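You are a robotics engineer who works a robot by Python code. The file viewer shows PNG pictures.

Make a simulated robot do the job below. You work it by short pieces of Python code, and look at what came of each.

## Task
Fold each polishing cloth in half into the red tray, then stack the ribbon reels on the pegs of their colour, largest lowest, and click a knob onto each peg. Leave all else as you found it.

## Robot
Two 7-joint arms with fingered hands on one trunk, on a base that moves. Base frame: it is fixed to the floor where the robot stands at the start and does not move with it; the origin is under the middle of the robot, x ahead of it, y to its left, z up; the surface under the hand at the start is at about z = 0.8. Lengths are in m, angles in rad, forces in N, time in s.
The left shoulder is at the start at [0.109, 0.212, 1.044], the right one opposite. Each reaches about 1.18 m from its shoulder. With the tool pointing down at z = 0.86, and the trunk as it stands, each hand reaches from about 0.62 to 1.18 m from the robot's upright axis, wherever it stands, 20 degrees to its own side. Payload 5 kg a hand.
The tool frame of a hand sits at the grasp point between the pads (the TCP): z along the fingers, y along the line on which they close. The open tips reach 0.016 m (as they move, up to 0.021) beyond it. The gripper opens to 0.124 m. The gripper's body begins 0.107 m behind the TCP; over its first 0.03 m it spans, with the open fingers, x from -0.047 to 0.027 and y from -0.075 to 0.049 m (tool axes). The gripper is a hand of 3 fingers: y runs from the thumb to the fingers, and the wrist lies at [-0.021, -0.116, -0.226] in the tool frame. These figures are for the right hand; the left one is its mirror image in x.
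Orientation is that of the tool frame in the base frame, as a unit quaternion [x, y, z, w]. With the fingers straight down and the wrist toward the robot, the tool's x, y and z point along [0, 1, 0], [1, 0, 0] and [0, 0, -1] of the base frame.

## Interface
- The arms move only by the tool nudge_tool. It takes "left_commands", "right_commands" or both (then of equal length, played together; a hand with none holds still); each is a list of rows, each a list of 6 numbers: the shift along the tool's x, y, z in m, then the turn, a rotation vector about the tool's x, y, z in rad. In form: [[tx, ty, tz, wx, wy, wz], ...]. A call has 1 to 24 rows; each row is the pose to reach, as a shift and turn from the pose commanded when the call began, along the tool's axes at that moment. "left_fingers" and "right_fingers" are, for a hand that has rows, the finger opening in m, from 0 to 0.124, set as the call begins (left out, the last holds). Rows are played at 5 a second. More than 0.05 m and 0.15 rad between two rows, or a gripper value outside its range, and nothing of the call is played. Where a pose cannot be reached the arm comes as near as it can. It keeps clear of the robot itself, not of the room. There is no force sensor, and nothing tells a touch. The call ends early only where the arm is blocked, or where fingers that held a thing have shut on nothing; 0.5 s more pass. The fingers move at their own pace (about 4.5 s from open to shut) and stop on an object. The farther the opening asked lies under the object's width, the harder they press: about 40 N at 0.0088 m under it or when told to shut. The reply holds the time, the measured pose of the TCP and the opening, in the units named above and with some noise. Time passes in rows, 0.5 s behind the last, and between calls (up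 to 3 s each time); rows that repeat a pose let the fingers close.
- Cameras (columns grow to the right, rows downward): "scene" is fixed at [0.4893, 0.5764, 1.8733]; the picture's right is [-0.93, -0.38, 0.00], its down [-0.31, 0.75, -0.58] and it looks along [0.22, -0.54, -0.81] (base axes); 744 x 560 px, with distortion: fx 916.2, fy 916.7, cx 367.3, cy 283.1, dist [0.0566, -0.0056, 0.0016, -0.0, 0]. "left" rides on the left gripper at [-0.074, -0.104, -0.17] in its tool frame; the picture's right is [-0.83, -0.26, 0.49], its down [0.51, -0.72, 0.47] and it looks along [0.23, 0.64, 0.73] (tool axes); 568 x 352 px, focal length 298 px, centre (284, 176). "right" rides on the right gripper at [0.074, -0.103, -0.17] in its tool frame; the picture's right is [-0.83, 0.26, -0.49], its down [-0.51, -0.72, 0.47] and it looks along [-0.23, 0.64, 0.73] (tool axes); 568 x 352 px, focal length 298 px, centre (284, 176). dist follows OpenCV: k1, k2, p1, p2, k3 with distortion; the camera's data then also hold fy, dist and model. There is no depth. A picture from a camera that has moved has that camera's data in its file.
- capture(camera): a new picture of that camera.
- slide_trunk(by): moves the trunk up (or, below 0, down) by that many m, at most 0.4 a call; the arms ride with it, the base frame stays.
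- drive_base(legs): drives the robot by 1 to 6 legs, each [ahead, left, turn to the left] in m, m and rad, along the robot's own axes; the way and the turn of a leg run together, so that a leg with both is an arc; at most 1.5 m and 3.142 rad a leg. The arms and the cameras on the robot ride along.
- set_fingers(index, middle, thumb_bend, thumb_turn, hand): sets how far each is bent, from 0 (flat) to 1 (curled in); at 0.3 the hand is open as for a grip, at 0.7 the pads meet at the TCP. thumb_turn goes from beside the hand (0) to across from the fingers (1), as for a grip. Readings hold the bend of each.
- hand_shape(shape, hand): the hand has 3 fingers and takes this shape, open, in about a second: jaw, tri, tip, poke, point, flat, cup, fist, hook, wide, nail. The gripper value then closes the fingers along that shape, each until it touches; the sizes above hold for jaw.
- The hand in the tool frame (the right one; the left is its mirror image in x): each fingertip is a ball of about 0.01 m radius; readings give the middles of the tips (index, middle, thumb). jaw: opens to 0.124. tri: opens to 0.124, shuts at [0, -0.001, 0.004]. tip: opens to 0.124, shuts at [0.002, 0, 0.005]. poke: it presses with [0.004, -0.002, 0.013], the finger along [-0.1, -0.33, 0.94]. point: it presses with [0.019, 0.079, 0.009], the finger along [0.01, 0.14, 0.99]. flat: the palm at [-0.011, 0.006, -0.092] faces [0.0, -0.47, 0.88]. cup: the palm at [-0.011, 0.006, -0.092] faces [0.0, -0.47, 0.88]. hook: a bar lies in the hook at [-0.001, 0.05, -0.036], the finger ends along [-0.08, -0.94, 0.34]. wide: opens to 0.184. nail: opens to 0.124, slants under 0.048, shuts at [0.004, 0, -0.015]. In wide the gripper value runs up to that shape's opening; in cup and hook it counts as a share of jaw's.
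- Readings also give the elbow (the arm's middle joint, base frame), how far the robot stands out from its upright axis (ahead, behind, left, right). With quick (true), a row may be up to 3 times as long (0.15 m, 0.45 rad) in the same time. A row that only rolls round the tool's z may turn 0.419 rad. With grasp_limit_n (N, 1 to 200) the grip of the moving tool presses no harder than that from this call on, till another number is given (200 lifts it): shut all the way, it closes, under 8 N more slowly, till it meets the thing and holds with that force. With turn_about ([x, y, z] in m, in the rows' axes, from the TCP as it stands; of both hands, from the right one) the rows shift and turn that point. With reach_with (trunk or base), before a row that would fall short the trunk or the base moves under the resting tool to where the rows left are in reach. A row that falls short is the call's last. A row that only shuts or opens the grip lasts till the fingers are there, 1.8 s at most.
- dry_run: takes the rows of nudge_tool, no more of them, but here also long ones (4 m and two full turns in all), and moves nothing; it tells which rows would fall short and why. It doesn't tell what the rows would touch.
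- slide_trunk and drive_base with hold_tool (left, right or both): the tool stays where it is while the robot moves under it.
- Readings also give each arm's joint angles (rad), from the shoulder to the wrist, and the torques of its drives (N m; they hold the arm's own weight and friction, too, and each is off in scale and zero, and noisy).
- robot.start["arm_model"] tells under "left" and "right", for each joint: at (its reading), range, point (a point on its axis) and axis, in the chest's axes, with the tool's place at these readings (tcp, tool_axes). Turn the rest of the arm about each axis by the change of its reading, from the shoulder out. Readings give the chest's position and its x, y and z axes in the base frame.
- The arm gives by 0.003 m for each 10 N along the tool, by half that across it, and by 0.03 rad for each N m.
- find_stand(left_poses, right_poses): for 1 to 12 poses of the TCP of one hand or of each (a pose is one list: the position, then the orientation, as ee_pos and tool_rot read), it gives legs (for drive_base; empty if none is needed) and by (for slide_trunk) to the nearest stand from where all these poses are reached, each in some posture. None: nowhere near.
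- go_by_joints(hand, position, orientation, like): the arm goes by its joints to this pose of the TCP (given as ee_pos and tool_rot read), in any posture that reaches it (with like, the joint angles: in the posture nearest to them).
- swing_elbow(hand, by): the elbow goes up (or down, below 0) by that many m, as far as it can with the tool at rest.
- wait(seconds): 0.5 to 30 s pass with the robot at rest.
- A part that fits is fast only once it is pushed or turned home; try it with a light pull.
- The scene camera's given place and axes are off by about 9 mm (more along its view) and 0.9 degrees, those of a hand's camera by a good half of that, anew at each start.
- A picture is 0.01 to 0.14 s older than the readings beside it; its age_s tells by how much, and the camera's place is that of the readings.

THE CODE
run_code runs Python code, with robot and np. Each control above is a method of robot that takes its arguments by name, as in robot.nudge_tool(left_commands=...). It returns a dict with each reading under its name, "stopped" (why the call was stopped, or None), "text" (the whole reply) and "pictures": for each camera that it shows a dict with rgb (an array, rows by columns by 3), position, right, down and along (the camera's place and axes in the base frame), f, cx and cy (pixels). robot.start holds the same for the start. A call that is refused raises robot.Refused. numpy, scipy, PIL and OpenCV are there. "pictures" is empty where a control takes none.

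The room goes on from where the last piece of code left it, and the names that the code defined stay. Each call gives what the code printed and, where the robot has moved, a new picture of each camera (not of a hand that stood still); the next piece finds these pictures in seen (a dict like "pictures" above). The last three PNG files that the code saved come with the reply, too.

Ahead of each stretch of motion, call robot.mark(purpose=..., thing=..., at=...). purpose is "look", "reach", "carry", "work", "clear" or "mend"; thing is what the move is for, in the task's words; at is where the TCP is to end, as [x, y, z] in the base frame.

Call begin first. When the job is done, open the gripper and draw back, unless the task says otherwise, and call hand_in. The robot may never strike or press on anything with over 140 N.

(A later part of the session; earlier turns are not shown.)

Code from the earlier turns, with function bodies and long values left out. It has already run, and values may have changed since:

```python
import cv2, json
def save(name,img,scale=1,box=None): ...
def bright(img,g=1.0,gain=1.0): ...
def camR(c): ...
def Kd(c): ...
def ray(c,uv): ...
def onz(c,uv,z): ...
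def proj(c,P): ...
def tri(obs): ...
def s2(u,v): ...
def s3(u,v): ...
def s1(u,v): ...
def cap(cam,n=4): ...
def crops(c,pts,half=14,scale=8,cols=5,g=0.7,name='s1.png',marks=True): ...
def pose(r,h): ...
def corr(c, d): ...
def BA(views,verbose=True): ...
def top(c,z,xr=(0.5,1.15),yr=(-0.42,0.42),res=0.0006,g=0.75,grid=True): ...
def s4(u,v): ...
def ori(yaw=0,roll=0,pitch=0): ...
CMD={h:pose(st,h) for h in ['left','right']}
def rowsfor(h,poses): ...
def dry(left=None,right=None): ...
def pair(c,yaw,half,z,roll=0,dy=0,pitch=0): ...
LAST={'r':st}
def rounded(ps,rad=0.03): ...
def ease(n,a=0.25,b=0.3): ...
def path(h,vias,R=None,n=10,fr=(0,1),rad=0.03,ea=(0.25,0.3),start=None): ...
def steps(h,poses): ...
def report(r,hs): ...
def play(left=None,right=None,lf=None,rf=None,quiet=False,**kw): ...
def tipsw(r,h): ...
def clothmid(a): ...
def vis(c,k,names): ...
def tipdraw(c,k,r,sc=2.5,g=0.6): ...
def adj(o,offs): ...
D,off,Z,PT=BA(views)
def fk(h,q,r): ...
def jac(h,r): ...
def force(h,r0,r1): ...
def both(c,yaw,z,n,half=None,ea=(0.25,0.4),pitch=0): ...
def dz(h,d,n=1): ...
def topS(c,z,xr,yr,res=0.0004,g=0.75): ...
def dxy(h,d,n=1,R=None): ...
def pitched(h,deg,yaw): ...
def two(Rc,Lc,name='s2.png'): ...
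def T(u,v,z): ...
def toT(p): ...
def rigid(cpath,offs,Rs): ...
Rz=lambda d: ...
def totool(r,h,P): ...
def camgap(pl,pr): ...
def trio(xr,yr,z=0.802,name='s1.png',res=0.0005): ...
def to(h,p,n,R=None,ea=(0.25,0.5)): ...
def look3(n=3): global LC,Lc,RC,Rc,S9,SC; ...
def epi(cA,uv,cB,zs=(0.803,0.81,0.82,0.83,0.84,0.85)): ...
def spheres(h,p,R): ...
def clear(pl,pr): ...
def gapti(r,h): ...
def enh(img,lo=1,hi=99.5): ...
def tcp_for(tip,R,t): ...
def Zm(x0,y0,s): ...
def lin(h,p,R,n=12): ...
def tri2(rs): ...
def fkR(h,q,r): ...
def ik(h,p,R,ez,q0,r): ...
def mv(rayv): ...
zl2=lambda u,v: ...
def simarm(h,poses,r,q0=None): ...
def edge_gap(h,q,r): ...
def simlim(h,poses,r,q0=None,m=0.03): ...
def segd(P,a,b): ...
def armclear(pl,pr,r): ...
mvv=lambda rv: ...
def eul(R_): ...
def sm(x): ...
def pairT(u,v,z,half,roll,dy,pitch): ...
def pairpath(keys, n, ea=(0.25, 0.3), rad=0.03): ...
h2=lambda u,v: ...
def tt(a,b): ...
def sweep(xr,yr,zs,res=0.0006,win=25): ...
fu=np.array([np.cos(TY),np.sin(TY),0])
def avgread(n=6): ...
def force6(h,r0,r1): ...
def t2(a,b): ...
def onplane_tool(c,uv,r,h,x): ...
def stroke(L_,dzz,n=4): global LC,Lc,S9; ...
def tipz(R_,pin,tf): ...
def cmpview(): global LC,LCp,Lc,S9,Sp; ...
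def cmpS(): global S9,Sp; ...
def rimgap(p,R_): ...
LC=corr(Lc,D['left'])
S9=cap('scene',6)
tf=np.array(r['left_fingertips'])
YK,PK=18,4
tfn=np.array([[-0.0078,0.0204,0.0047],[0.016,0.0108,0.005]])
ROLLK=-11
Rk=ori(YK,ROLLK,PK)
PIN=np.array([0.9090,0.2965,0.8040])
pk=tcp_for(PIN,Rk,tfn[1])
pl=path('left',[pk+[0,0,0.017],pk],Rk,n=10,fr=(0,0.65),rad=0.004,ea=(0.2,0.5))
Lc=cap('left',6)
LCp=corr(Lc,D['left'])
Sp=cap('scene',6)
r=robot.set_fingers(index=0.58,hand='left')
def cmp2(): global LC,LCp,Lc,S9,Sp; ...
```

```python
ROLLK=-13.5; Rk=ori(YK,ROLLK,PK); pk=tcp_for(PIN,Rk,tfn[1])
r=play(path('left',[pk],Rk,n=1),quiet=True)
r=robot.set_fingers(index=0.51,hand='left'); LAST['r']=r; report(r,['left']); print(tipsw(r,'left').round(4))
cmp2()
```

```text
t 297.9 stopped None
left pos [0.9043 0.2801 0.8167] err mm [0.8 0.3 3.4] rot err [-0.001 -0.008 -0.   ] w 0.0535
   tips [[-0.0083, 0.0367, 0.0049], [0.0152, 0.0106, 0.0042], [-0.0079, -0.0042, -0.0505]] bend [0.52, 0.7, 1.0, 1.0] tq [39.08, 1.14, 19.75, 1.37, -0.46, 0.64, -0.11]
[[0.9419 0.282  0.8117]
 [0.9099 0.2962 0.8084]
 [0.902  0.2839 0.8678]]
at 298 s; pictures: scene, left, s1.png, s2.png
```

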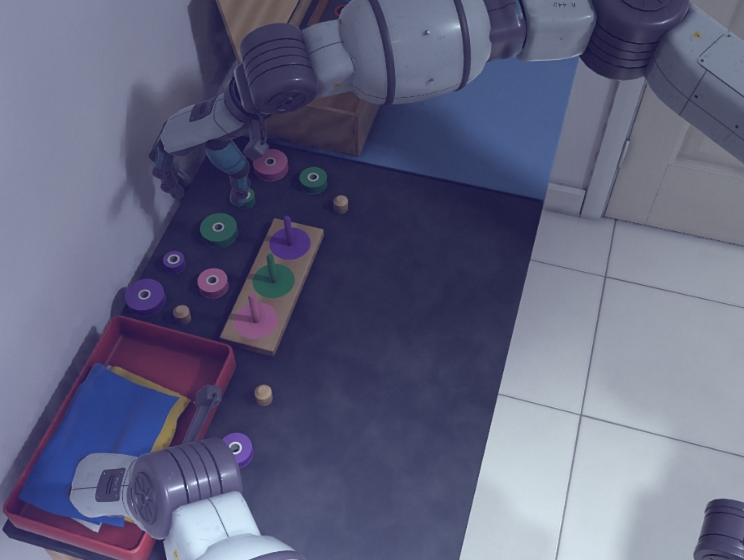

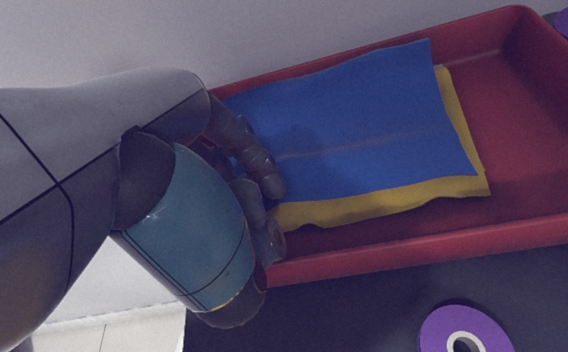

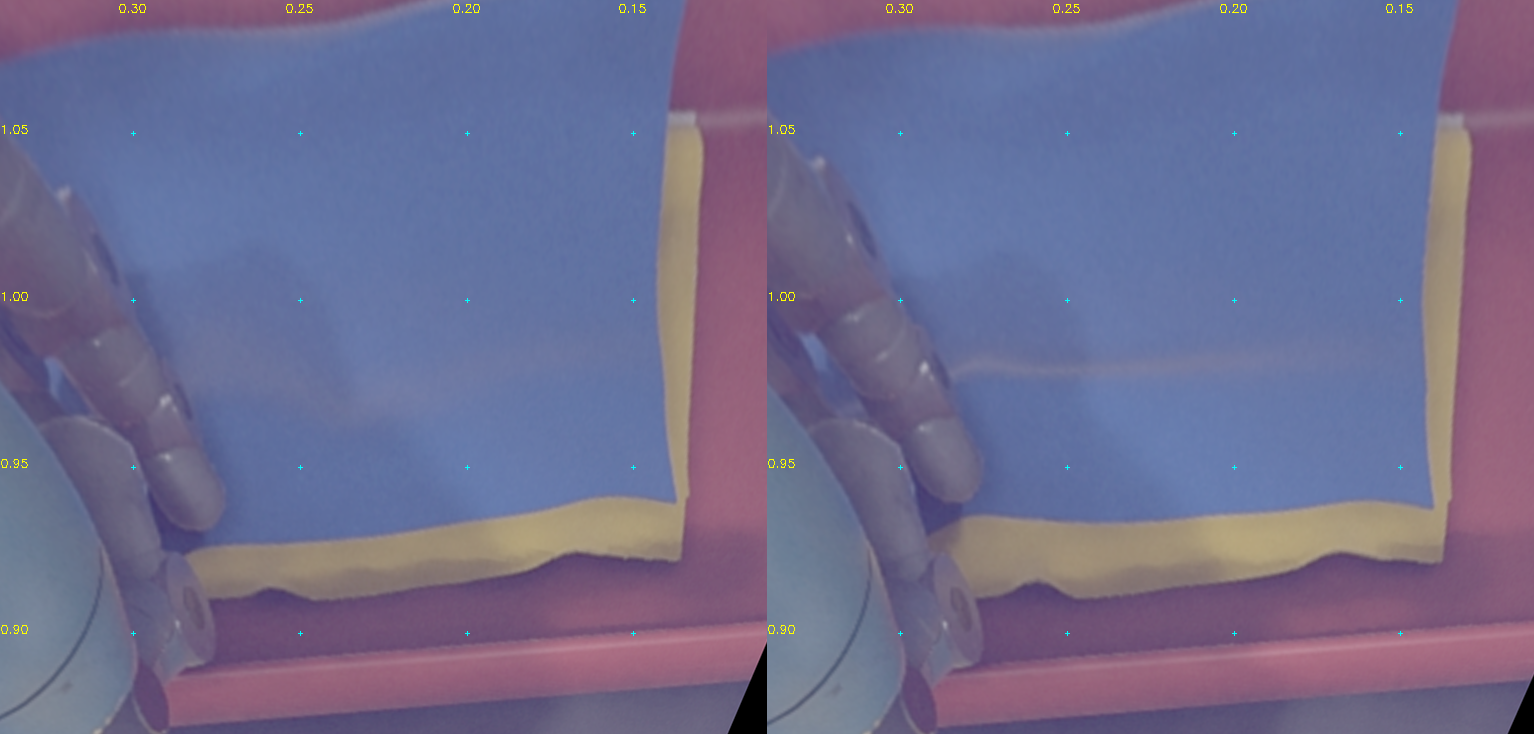

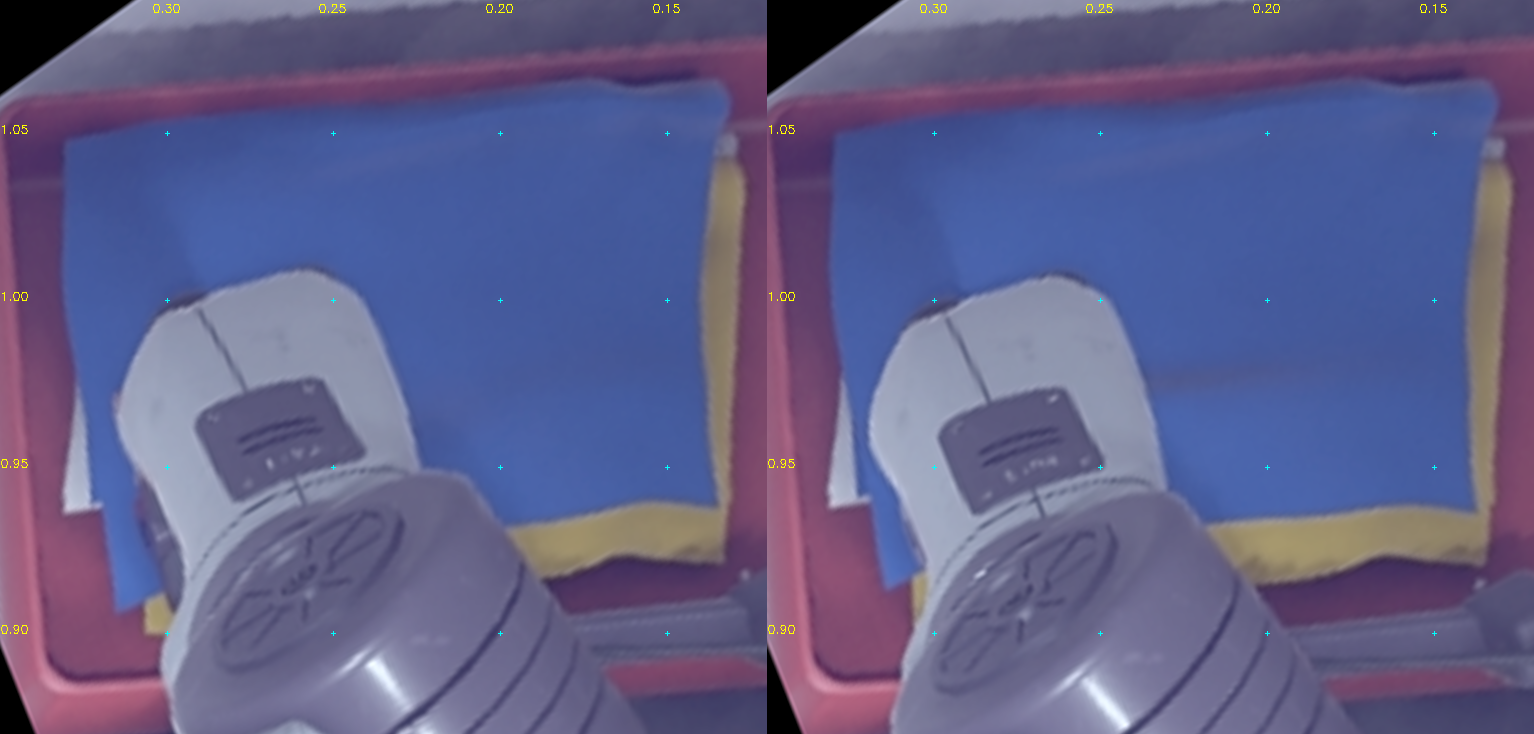

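```python
ROLLK=-16; Rk=ori(YK,ROLLK,PK); pk=tcp_for(PIN,Rk,tfn[1])
r=play(path('left',[pk],Rk,n=1),quiet=True)
r=robot.set_fingers(index=0.445,hand='left'); LAST['r']=r; report(r,['left']); print(tipsw(r,'left').round(4))
cmp2()
```

```text
t 299.4 stopped None
left pos [0.9043 0.281  0.8169] err mm [1.  0.8 3. ] rot err [-0.001 -0.011  0.   ] w 0.0611
   tips [[-0.0085, 0.049, 0.0048], [0.0148, 0.0098, 0.0037], [-0.0079, -0.0042, -0.0505]] bend [0.45, 0.7, 1.0, 1.0] tq [37.91, 1.29, 19.22, 1.17, -0.17, 0.51, -0.05]
[[0.9538 0.2861 0.8119]
 [0.9094 0.2963 0.8087]
 [0.9011 0.2869 0.8677]]
at 299 s; pictures: scene, left, s1.png, s2.png
```

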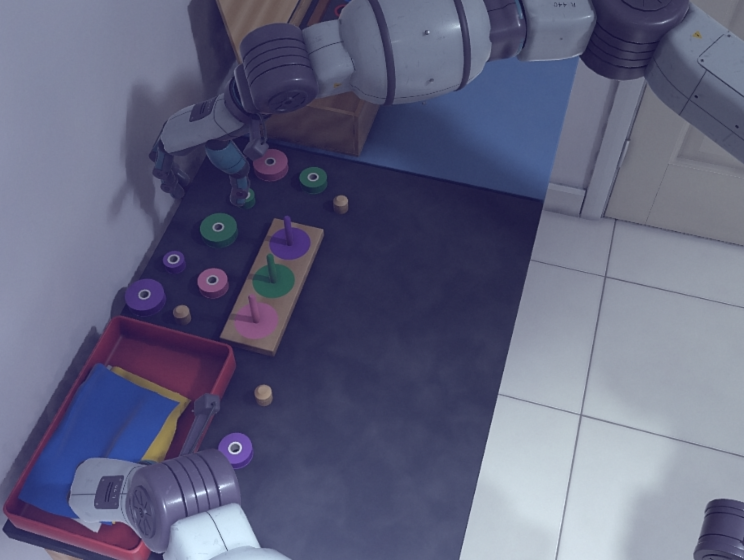

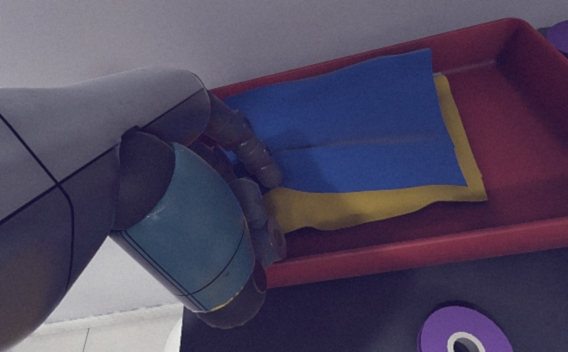

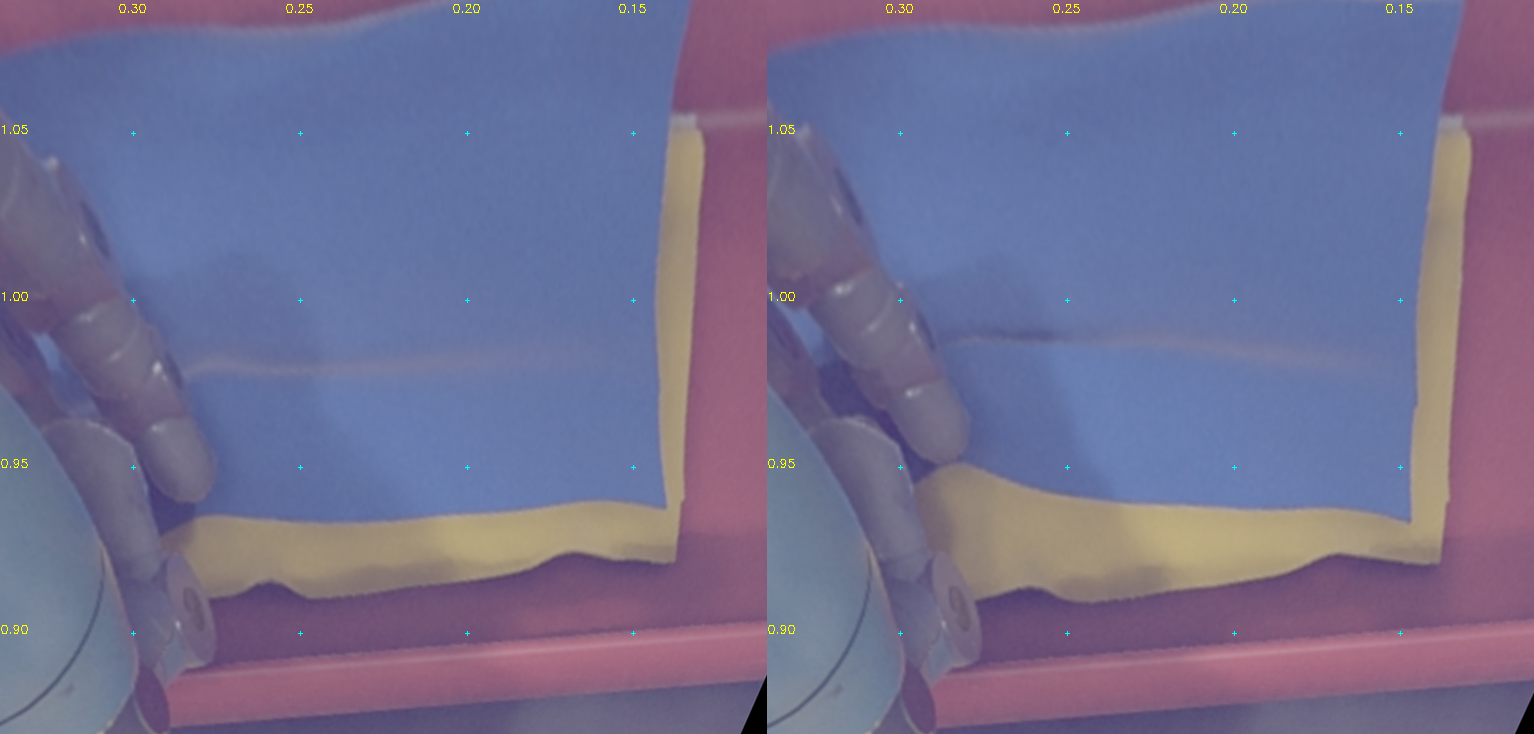

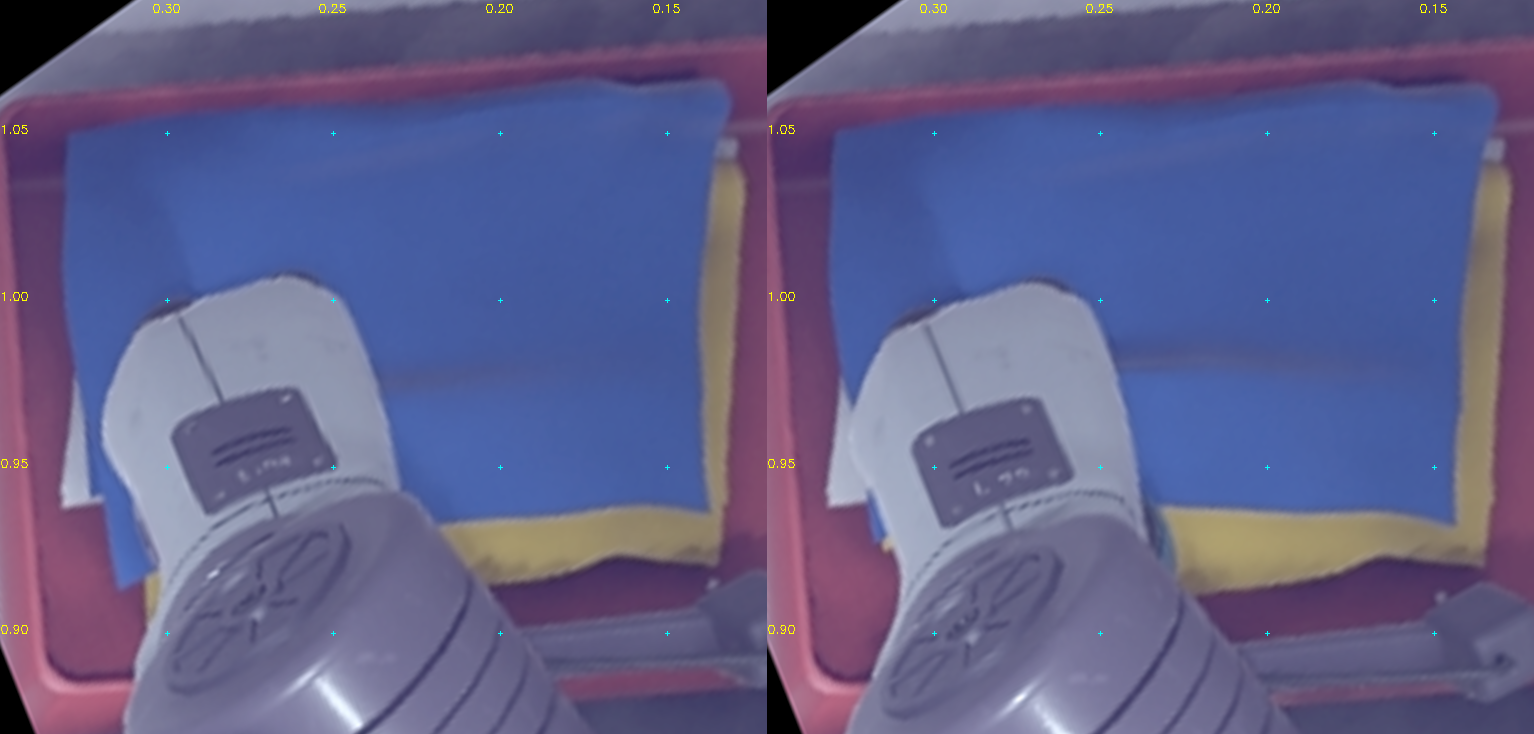

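```python
tix=np.array([-0.0085,0.049,0.0048]); I0=np.array([0.9528,0.2853,0.8095])
Ra=ori(YK,-9,PK)
poses=[(tcp_for(I0,ori(YK,-12.5,PK),tix),ori(YK,-12.5,PK)),(tcp_for(I0,Ra,tix),Ra)]
poses+=[(tcp_for(I0-fu*a,Ra,tix),Ra) for a in (0.003,0.007,0.012,0.016,0.018)]
print([rimgap(*q) for q in poses],[(q[0]+q[1]@tfn[1]).round(4) for q in poses[1:2]])
robot.mark(purpose='work',thing='blue polishing cloth',at=list(map(float,poses[-1][0])))
r=play(poses); print(tipsw(r,'left').round(4))
cmp2()
```

```text
[0.0132, 0.014, 0.013, 0.0128, 0.0142, 0.0163, 0.0176] [array([0.9089, 0.2969, 0.8081])]
t 301.2 stopped None
left pos [0.8868 0.2784 0.8173] err mm [1.1 0.7 1. ] rot err [-0.    -0.008 -0.003] w 0.062
   tips [[-0.0085, 0.051, 0.0047], [0.0168, 0.0107, 0.0044], [-0.0079, -0.0042, -0.0505]] bend [0.44, 0.69, 1.0, 1.0] tq [39.46, 1.14, 20.48, 1.03, -0.34, 0.26, -0.12]
[[0.9379 0.2847 0.8109]
 [0.8919 0.2966 0.8096]
 [0.8857 0.2783 0.8686]]
at 301 s; pictures: scene, left, s1.png, s2.png
```

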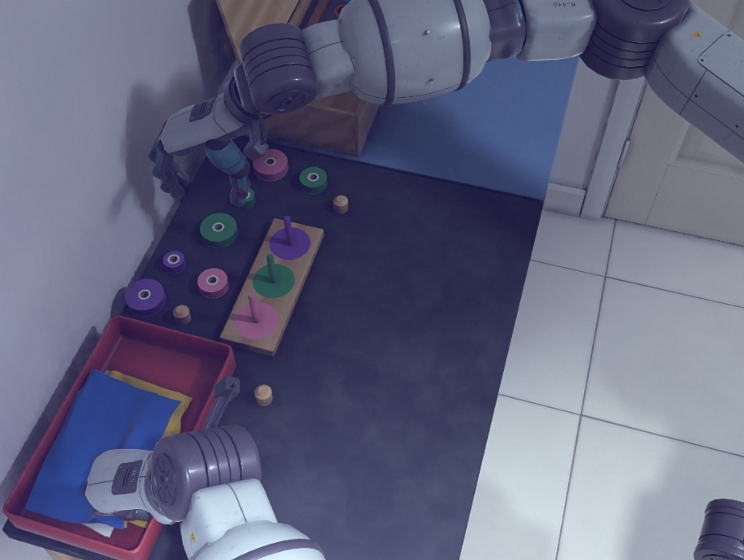

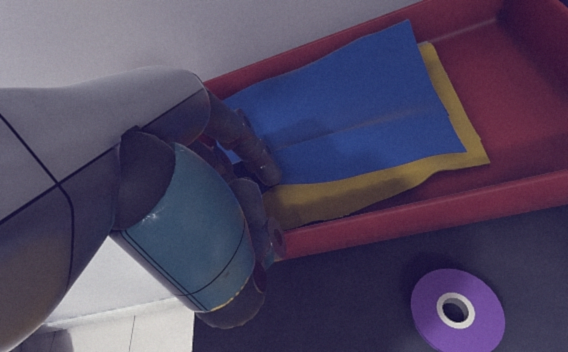

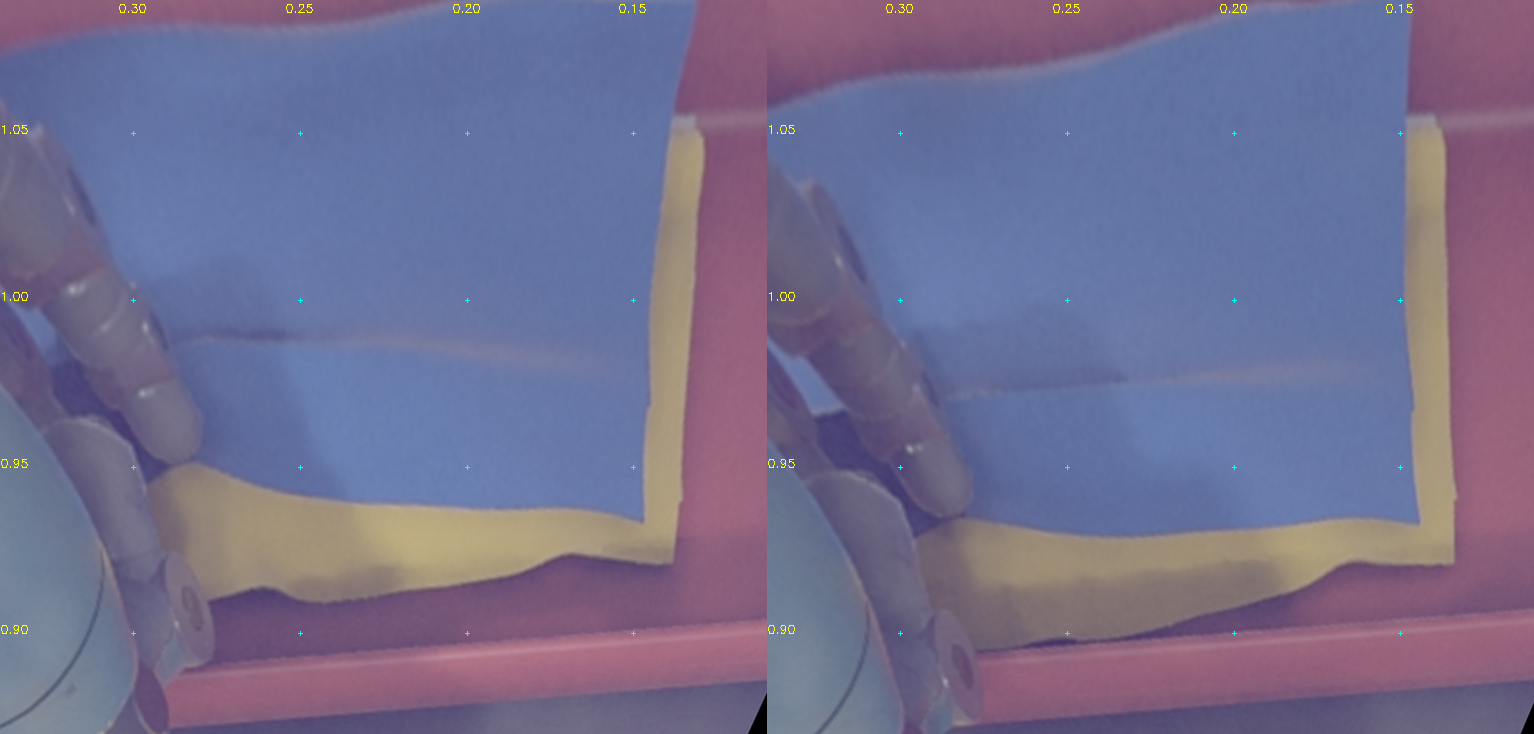

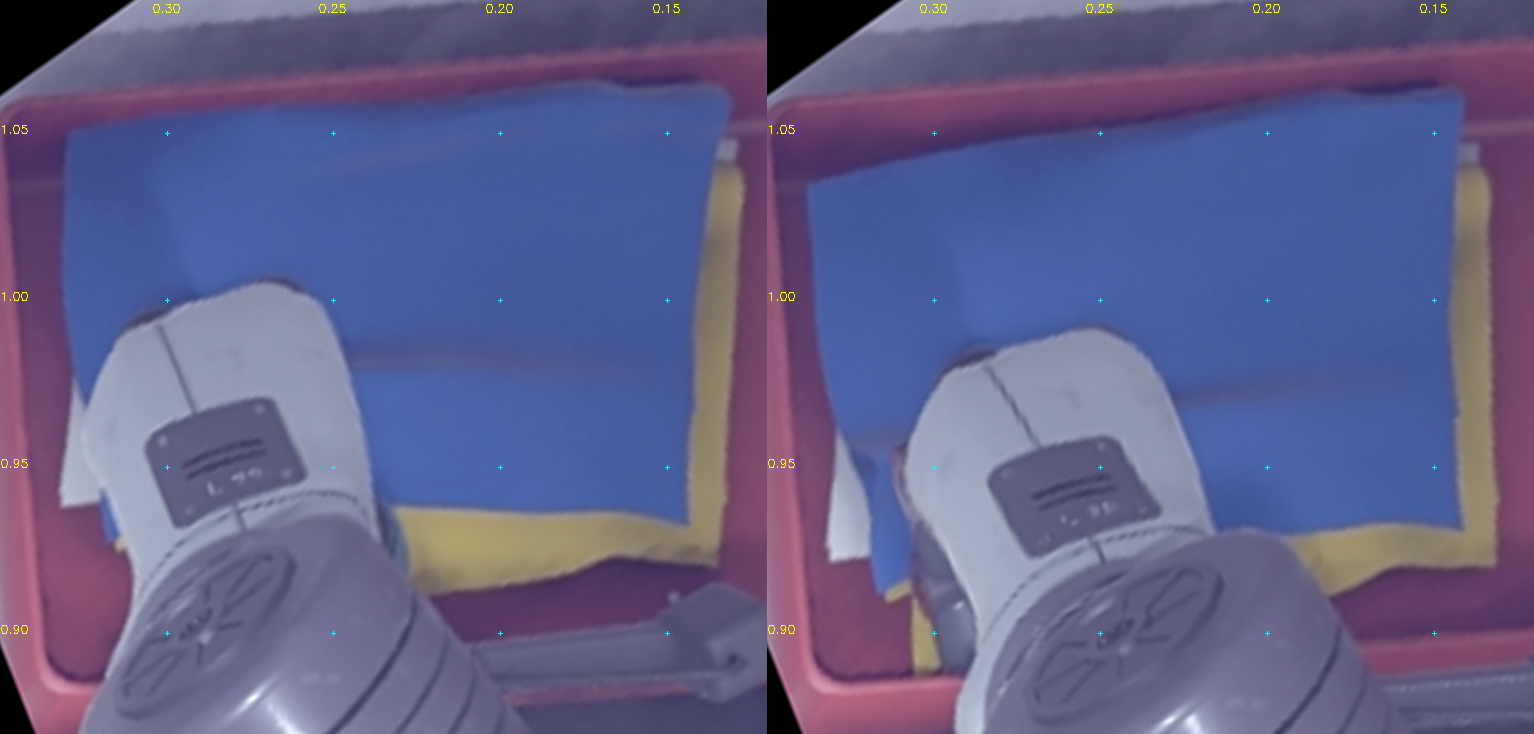

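```python
p,R_=CMD['left']
Rv2=ori(8,-12,14); pv2=T(-0.06,0.15,0.895)
pl=path('left',[p+[0.003,0,0.055],pv2],Rv2,n=7,fr=(0.3,1),rad=0.02,ea=(0.3,0.35))
print(steps('left',pl))
robot.mark(purpose='clear',thing='blue polishing cloth',at=list(map(float,pv2)))
r=play(pl,quiet=True)
Lc=cap('left',10); LC=corr(Lc,D['left']); S9=cap('scene',10); SC=corr(S9,D['scene'])
save('s1.png',np.hstack([top(LC,0.808,(0.87,1.09),(0.10,0.36),0.0003,0.5),topS(S9,0.808,(0.87,1.09),(0.10,0.36),0.0003)]))
save('s2.png',bright(Lc['rgb'],0.5),2.5)
```

```text
(np.float64(0.026392902560897862), 0.08038038151713568)
at 303 s; pictures: scene, left, s1.png, s2.png
```

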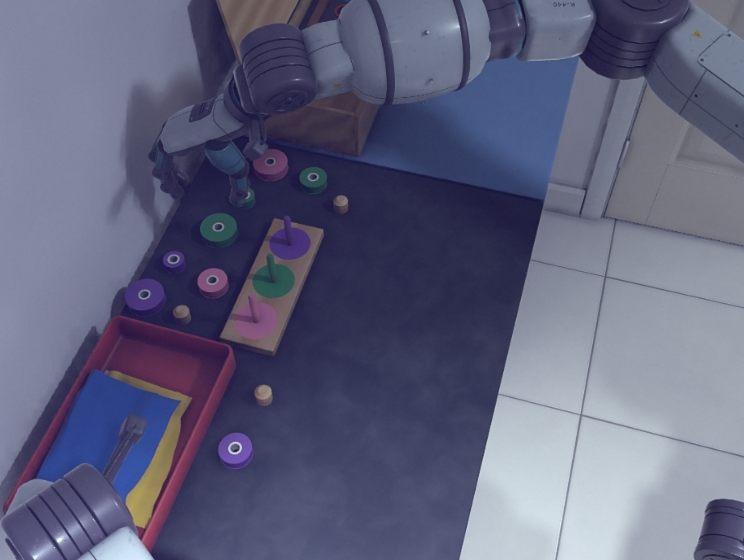

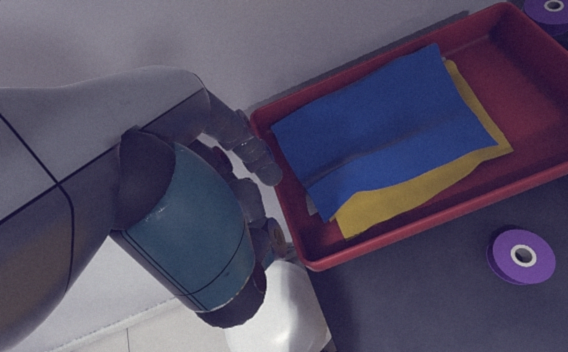

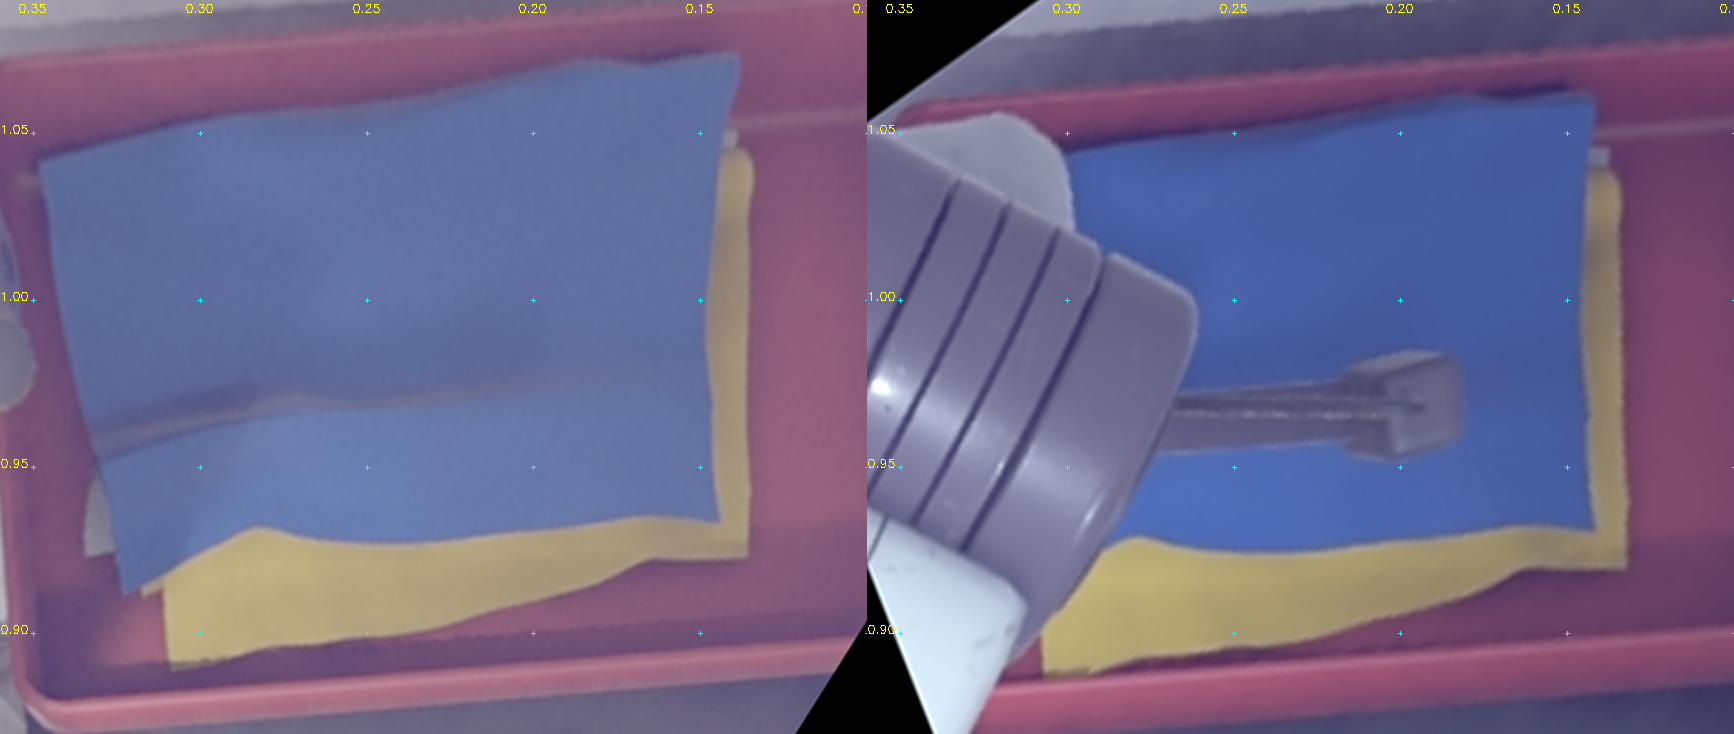

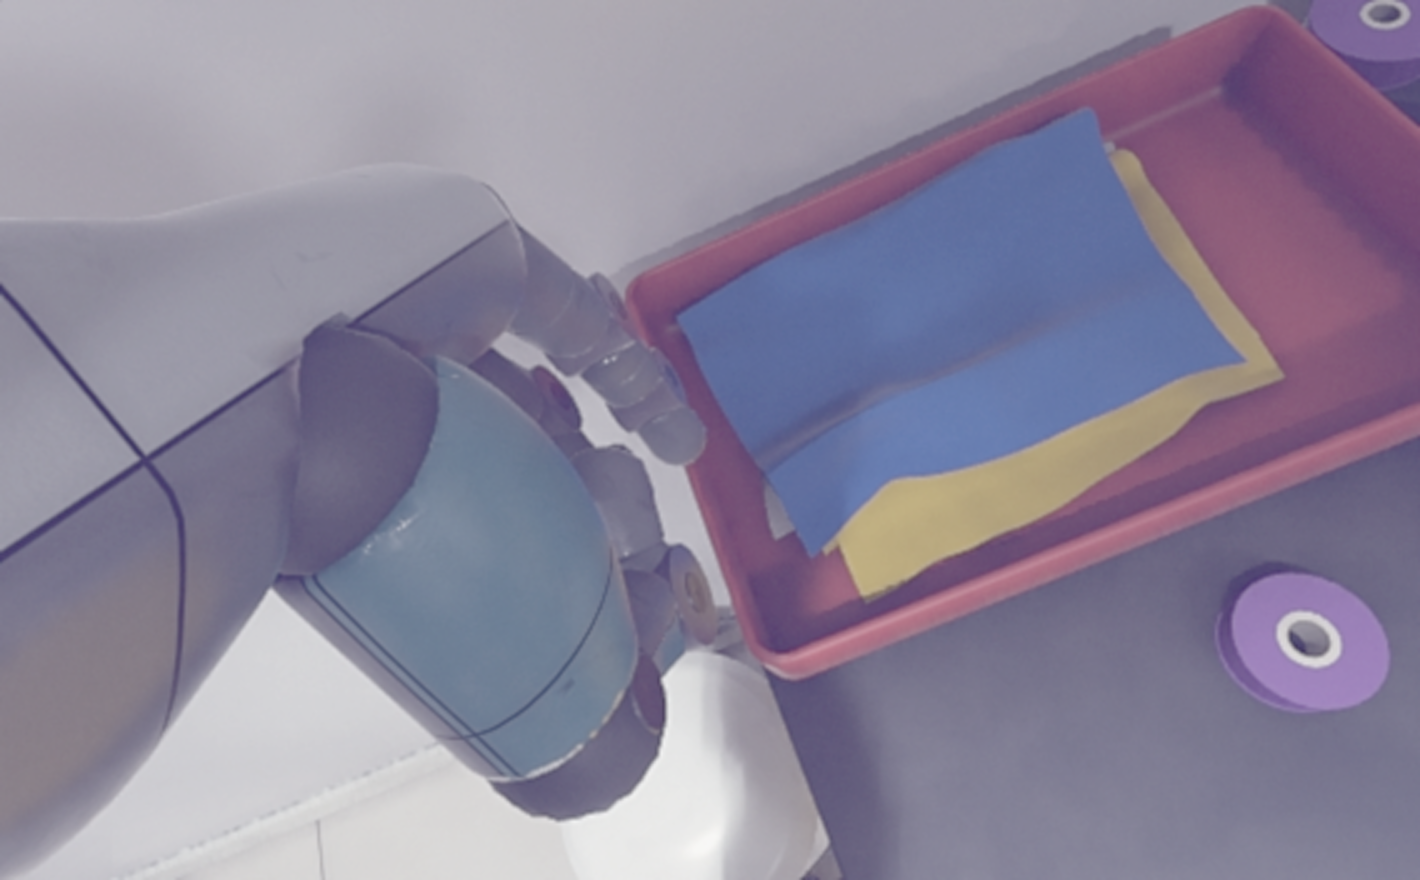

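```python
robot.mark(purpose='mend',thing='blue polishing cloth',at=[0.918,0.147,0.815])
r=robot.set_fingers(index=0.70,middle=0.625,hand='left'); LAST['r']=r
tfn=np.array([[-0.0078,0.0095,0.005],[0.016,0.0225,0.0042]])
YK,PK=2,10
Rk=ori(YK,15,PK); pk=tcp_for(np.array([0.926,0.146,0.824]),Rk,tfn[0])
pl=path('left',[pk+[0,0.03,0.045],pk],Rk,n=12,fr=(0,0.8),rad=0.03,ea=(0.25,0.5))
print(steps('left',pl),clear(pl,[CMD['right']]*12),min(rimgap(*q) for q in pl))
r=play(pl); rS=r; print(tipsw(r,'left').round(4))
Lc=cap('left',8); LC=corr(Lc,D['left']); S9=cap('scene',6)
im1=top(LC,0.805,(0.88,1.00),(0.10,0.22),0.00015,0.5); im2=topS(S9,0.805,(0.88,1.00),(0.10,0.22),0.00015)
for im in (im1,im2):
    for w in tipsw(r,'left')[:2]: cv2.circle(im,(int((0.22-w[1])/0.00015),int((1.0-w[0])/0.00015)),5,(255,0,0),1)
save('s1.png',np.hstack([im1,im2]))
```

```text
(np.float64(0.029284156382165832), 0.0789242223171908) (np.float64(0.0927), 9, 0, 0) 0.0283
t 307.1 stopped None
left pos [0.9184 0.1522 0.8327] err mm [1.1 0.7 0.3] rot err [ 0.001 -0.    -0.002] w 0.0413
   tips [[-0.0078, 0.009, 0.0054], [0.016, 0.0227, 0.0052], [-0.0091, -0.0045, -0.0503]] bend [0.7, 0.62, 1.0, 1.0] tq [50.64, 0.07, 20.88, -1.1, -0.83, 0.31, 0.0]
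[[0.9265 0.1467 0.824 ]
 [0.9393 0.1707 0.8281]
 [0.9234 0.1305 0.8789]]
at 307 s; pictures: scene, left, s1.png
```

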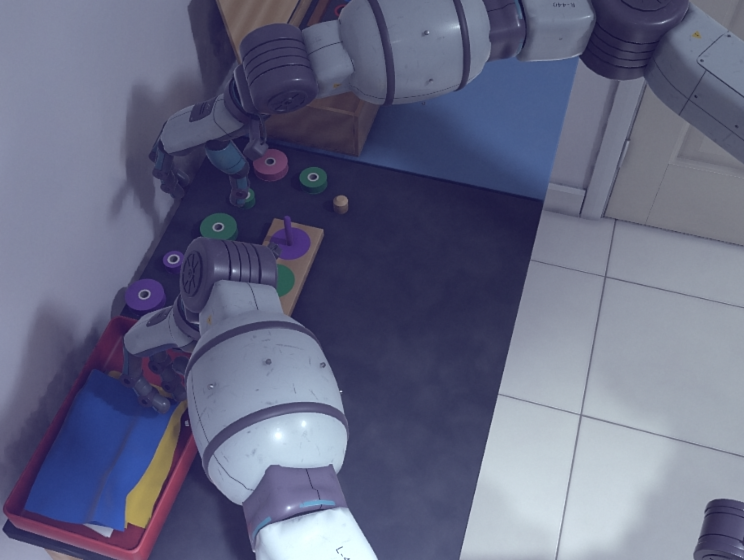

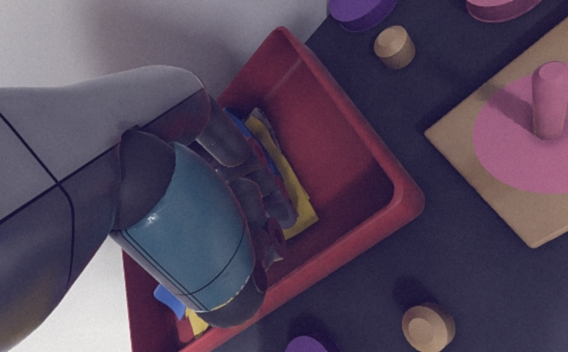

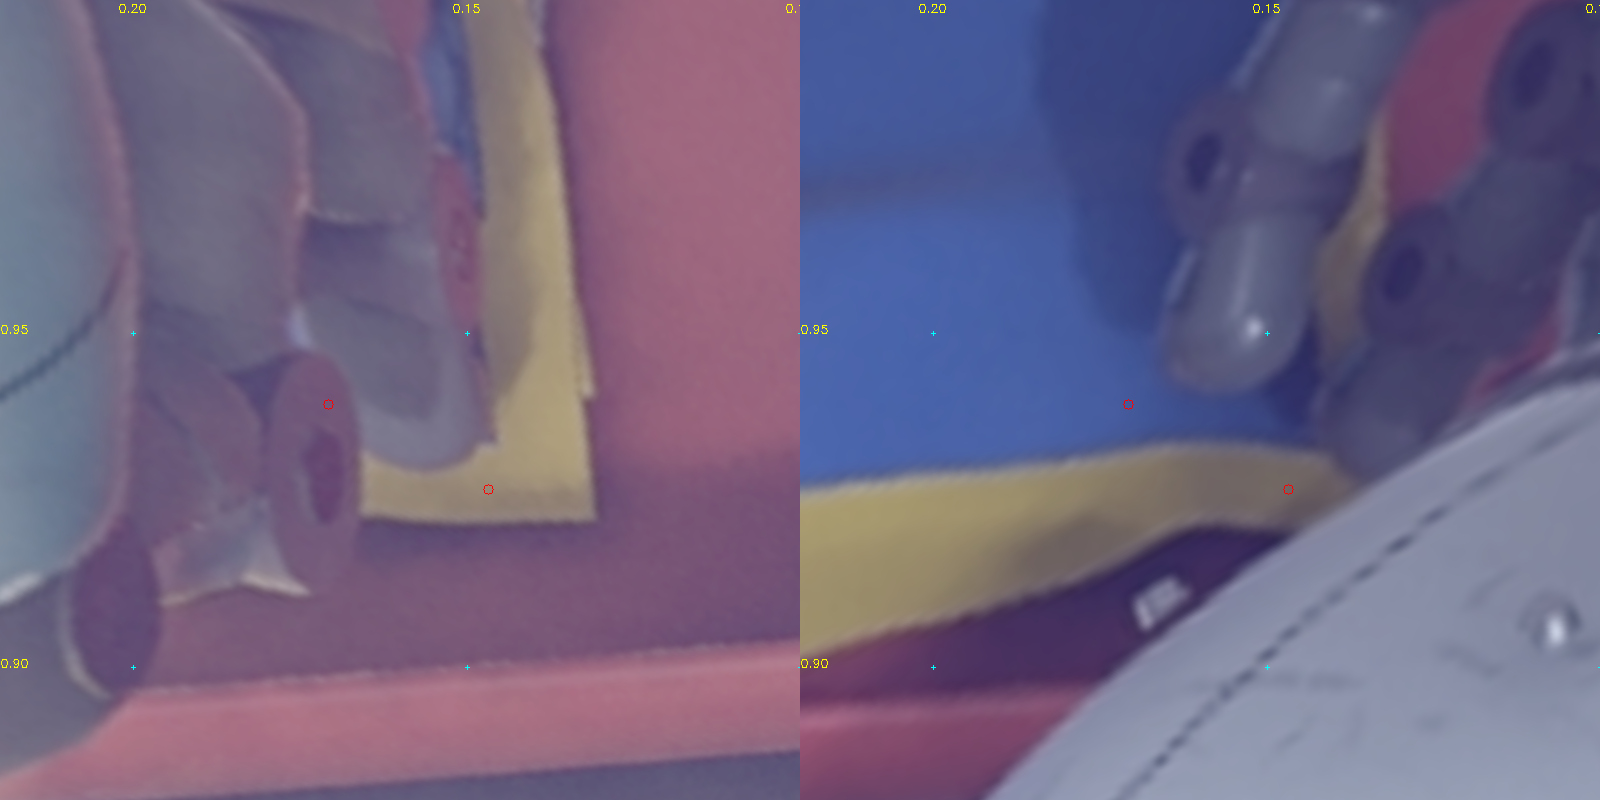

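```python
PIN=np.array([0.9262,0.1415,0.8055])
ROLLK=13; Rk=ori(YK,ROLLK,PK); pk=tcp_for(PIN,Rk,tfn[0])
pl=path('left',[pk+[0,0,0.011],pk],Rk,n=5,fr=(0,0.5),rad=0.003,ea=(0.3,0.7))
r=play(pl,quiet=True); print(force('left',rS,r).round(2),tipsw(r,'left').round(4),rimgap(*pose(r,'left')))
Lc=cap('left',6); LCp=corr(Lc,D['left']); Sp=cap('scene',6)
robot.mark(purpose='work',thing='blue polishing cloth',at=list(map(float,pk)))
r=robot.set_fingers(middle=0.58,hand='left'); LAST['r']=r; print(force('left',rS,r).round(2),tipsw(r,'left').round(4))
for ROLLK,b in [(16.5,0.535),(20,0.49)]:
    Rk=ori(YK,ROLLK,PK); pk=tcp_for(PIN,Rk,tfn[0])
    r=play(path('left',[pk],Rk,n=1),quiet=True)
    r=robot.set_fingers(middle=b,hand='left'); LAST['r']=r; print(force('left',rS,r).round(2),tipsw(r,'left').round(4),rimgap(*pose(r,'left')))
cmp2()
```

```text
[0.34 1.14 6.57] [[0.9266 0.1415 0.8089]
 [0.9398 0.1663 0.8119]
 [0.9235 0.128  0.864 ]] 0.0157
[0.3  0.27 5.51] [[0.9261 0.1418 0.8103]
 [0.9441 0.166  0.8128]
 [0.9231 0.1276 0.8639]]
[-0.45 -0.79  4.74] [[0.9261 0.1415 0.8102]
 [0.9512 0.1661 0.8127]
 [0.9236 0.1241 0.8629]] 0.0149
[ 0.33 -0.78  3.71] [[0.9266 0.1414 0.81  ]
 [0.9569 0.1662 0.8123]
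 [0.9245 0.1212 0.8615]] 0.0141
at 312 s; pictures: scene, left, s1.png, s2.png
```

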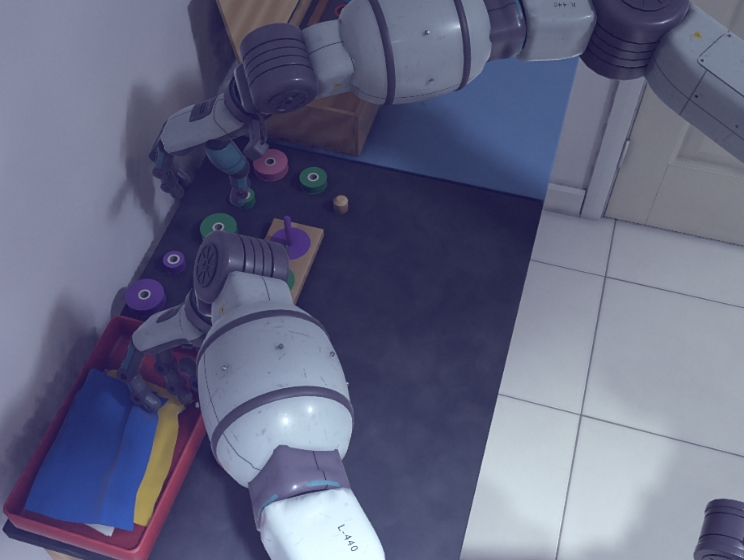

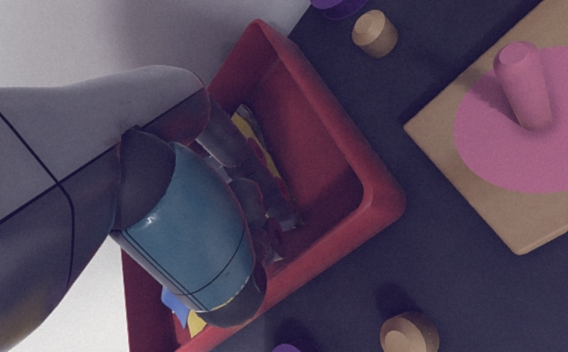

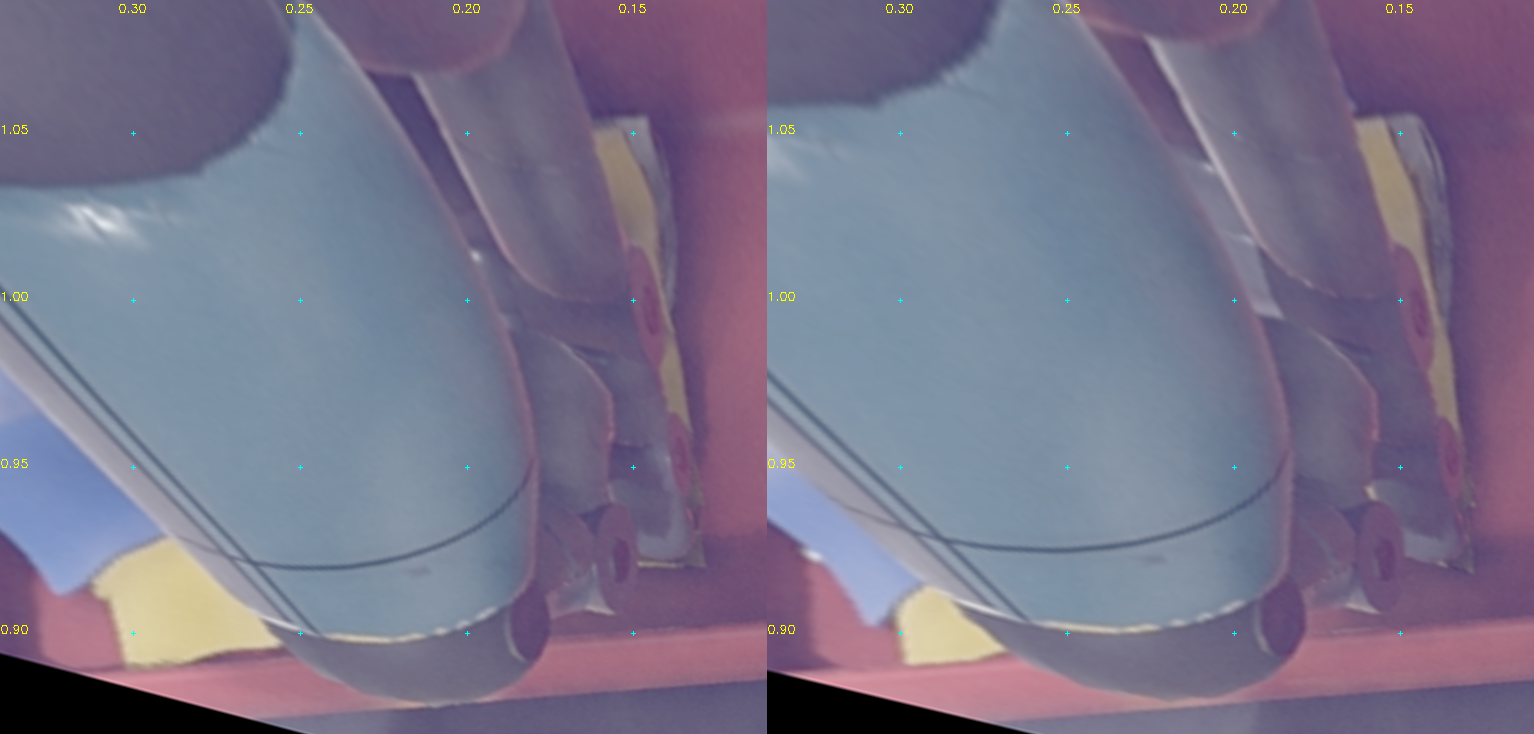

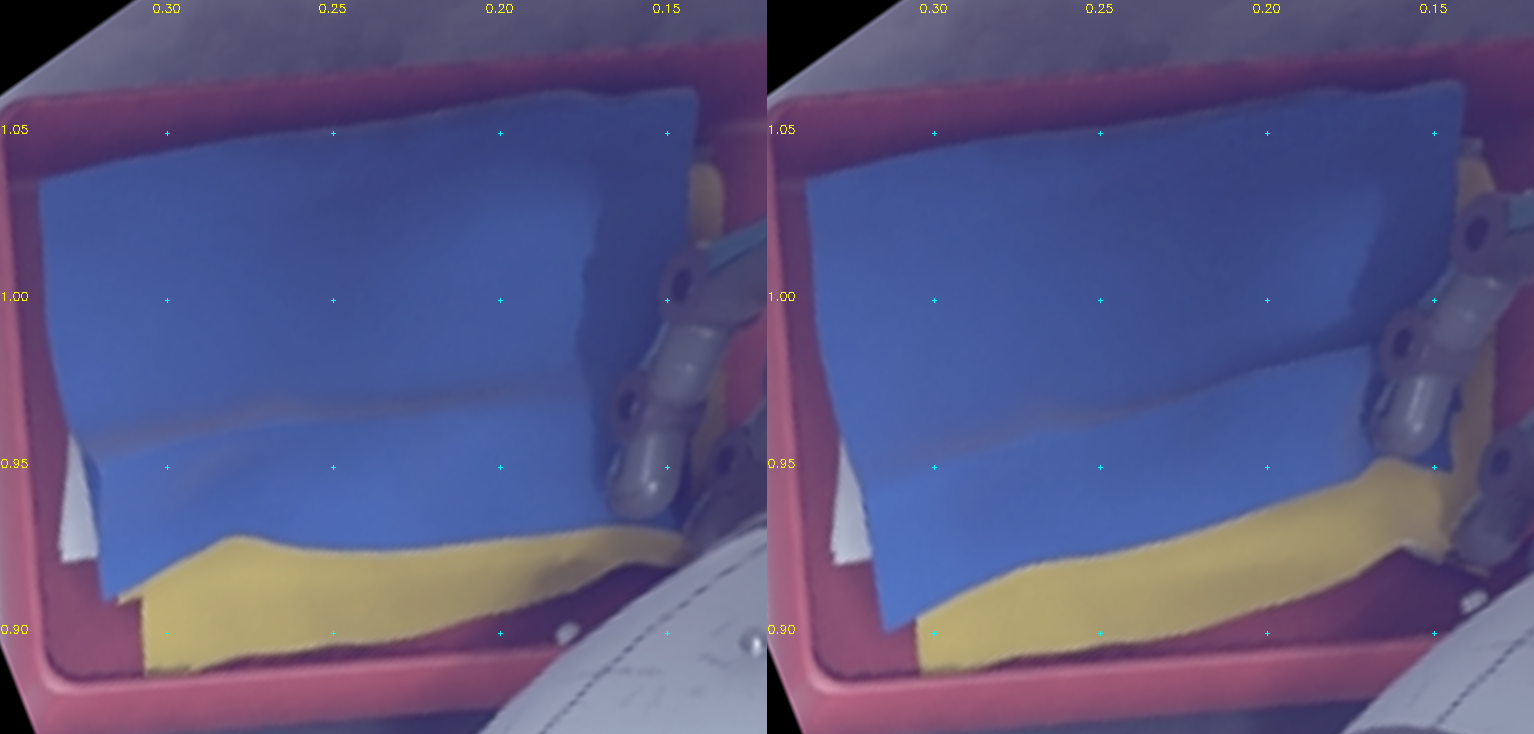

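```python
tmid=np.array(LAST['r']['left_fingertips'][1]); tmid[2]=0.0042; print(tmid)
p,R_=pose(LAST['r'],'left'); M0=p+R_@tmid; print(M0); M0=M0+[-0.001,-0.0004,-0.0018]
Ra=ori(YK,12,PK)
poses=[(tcp_for(M0,ori(YK,16,PK),tmid),ori(YK,16,PK)),(tcp_for(M0,Ra,tmid),Ra)]
poses+=[(tcp_for(M0-fu*a,Ra,tmid),Ra) for a in (0.003,0.007,0.012,0.016,0.018)]
print([rimgap(*q) for q in poses],[(q[0]+q[1]@tfn[0]).round(4) for q in poses[1:2]])
robot.mark(purpose='work',thing='blue polishing cloth',at=list(map(float,poses[-1][0])))
r=play(poses); print(tipsw(r,'left').round(4))
cmp2()
```

```text
[0.0155 0.0398 0.0042]
[0.957  0.1661 0.8125]
[0.0147, 0.0168, 0.0152, 0.0139, 0.0137, 0.0149, 0.0158] [array([0.9268, 0.141 , 0.8102])]
t 314.1 stopped None
left pos [0.9013 0.1457 0.8195] err mm [1.1 0.5 1.2] rot err [ 0.002 -0.005  0.002] w 0.0413
   tips [[-0.0082, 0.0087, 0.0052], [0.0159, 0.0413, 0.004], [-0.0091, -0.0038, -0.0503]] bend [0.7, 0.49, 1.0, 1.0] tq [46.87, -0.14, 19.6, -0.78, -0.25, 0.21, 0.02]
[[0.9092 0.1394 0.8113]
 [0.9406 0.165  0.8121]
 [0.9068 0.1265 0.8667]]
at 314 s; pictures: scene, left, s1.png, s2.png
```

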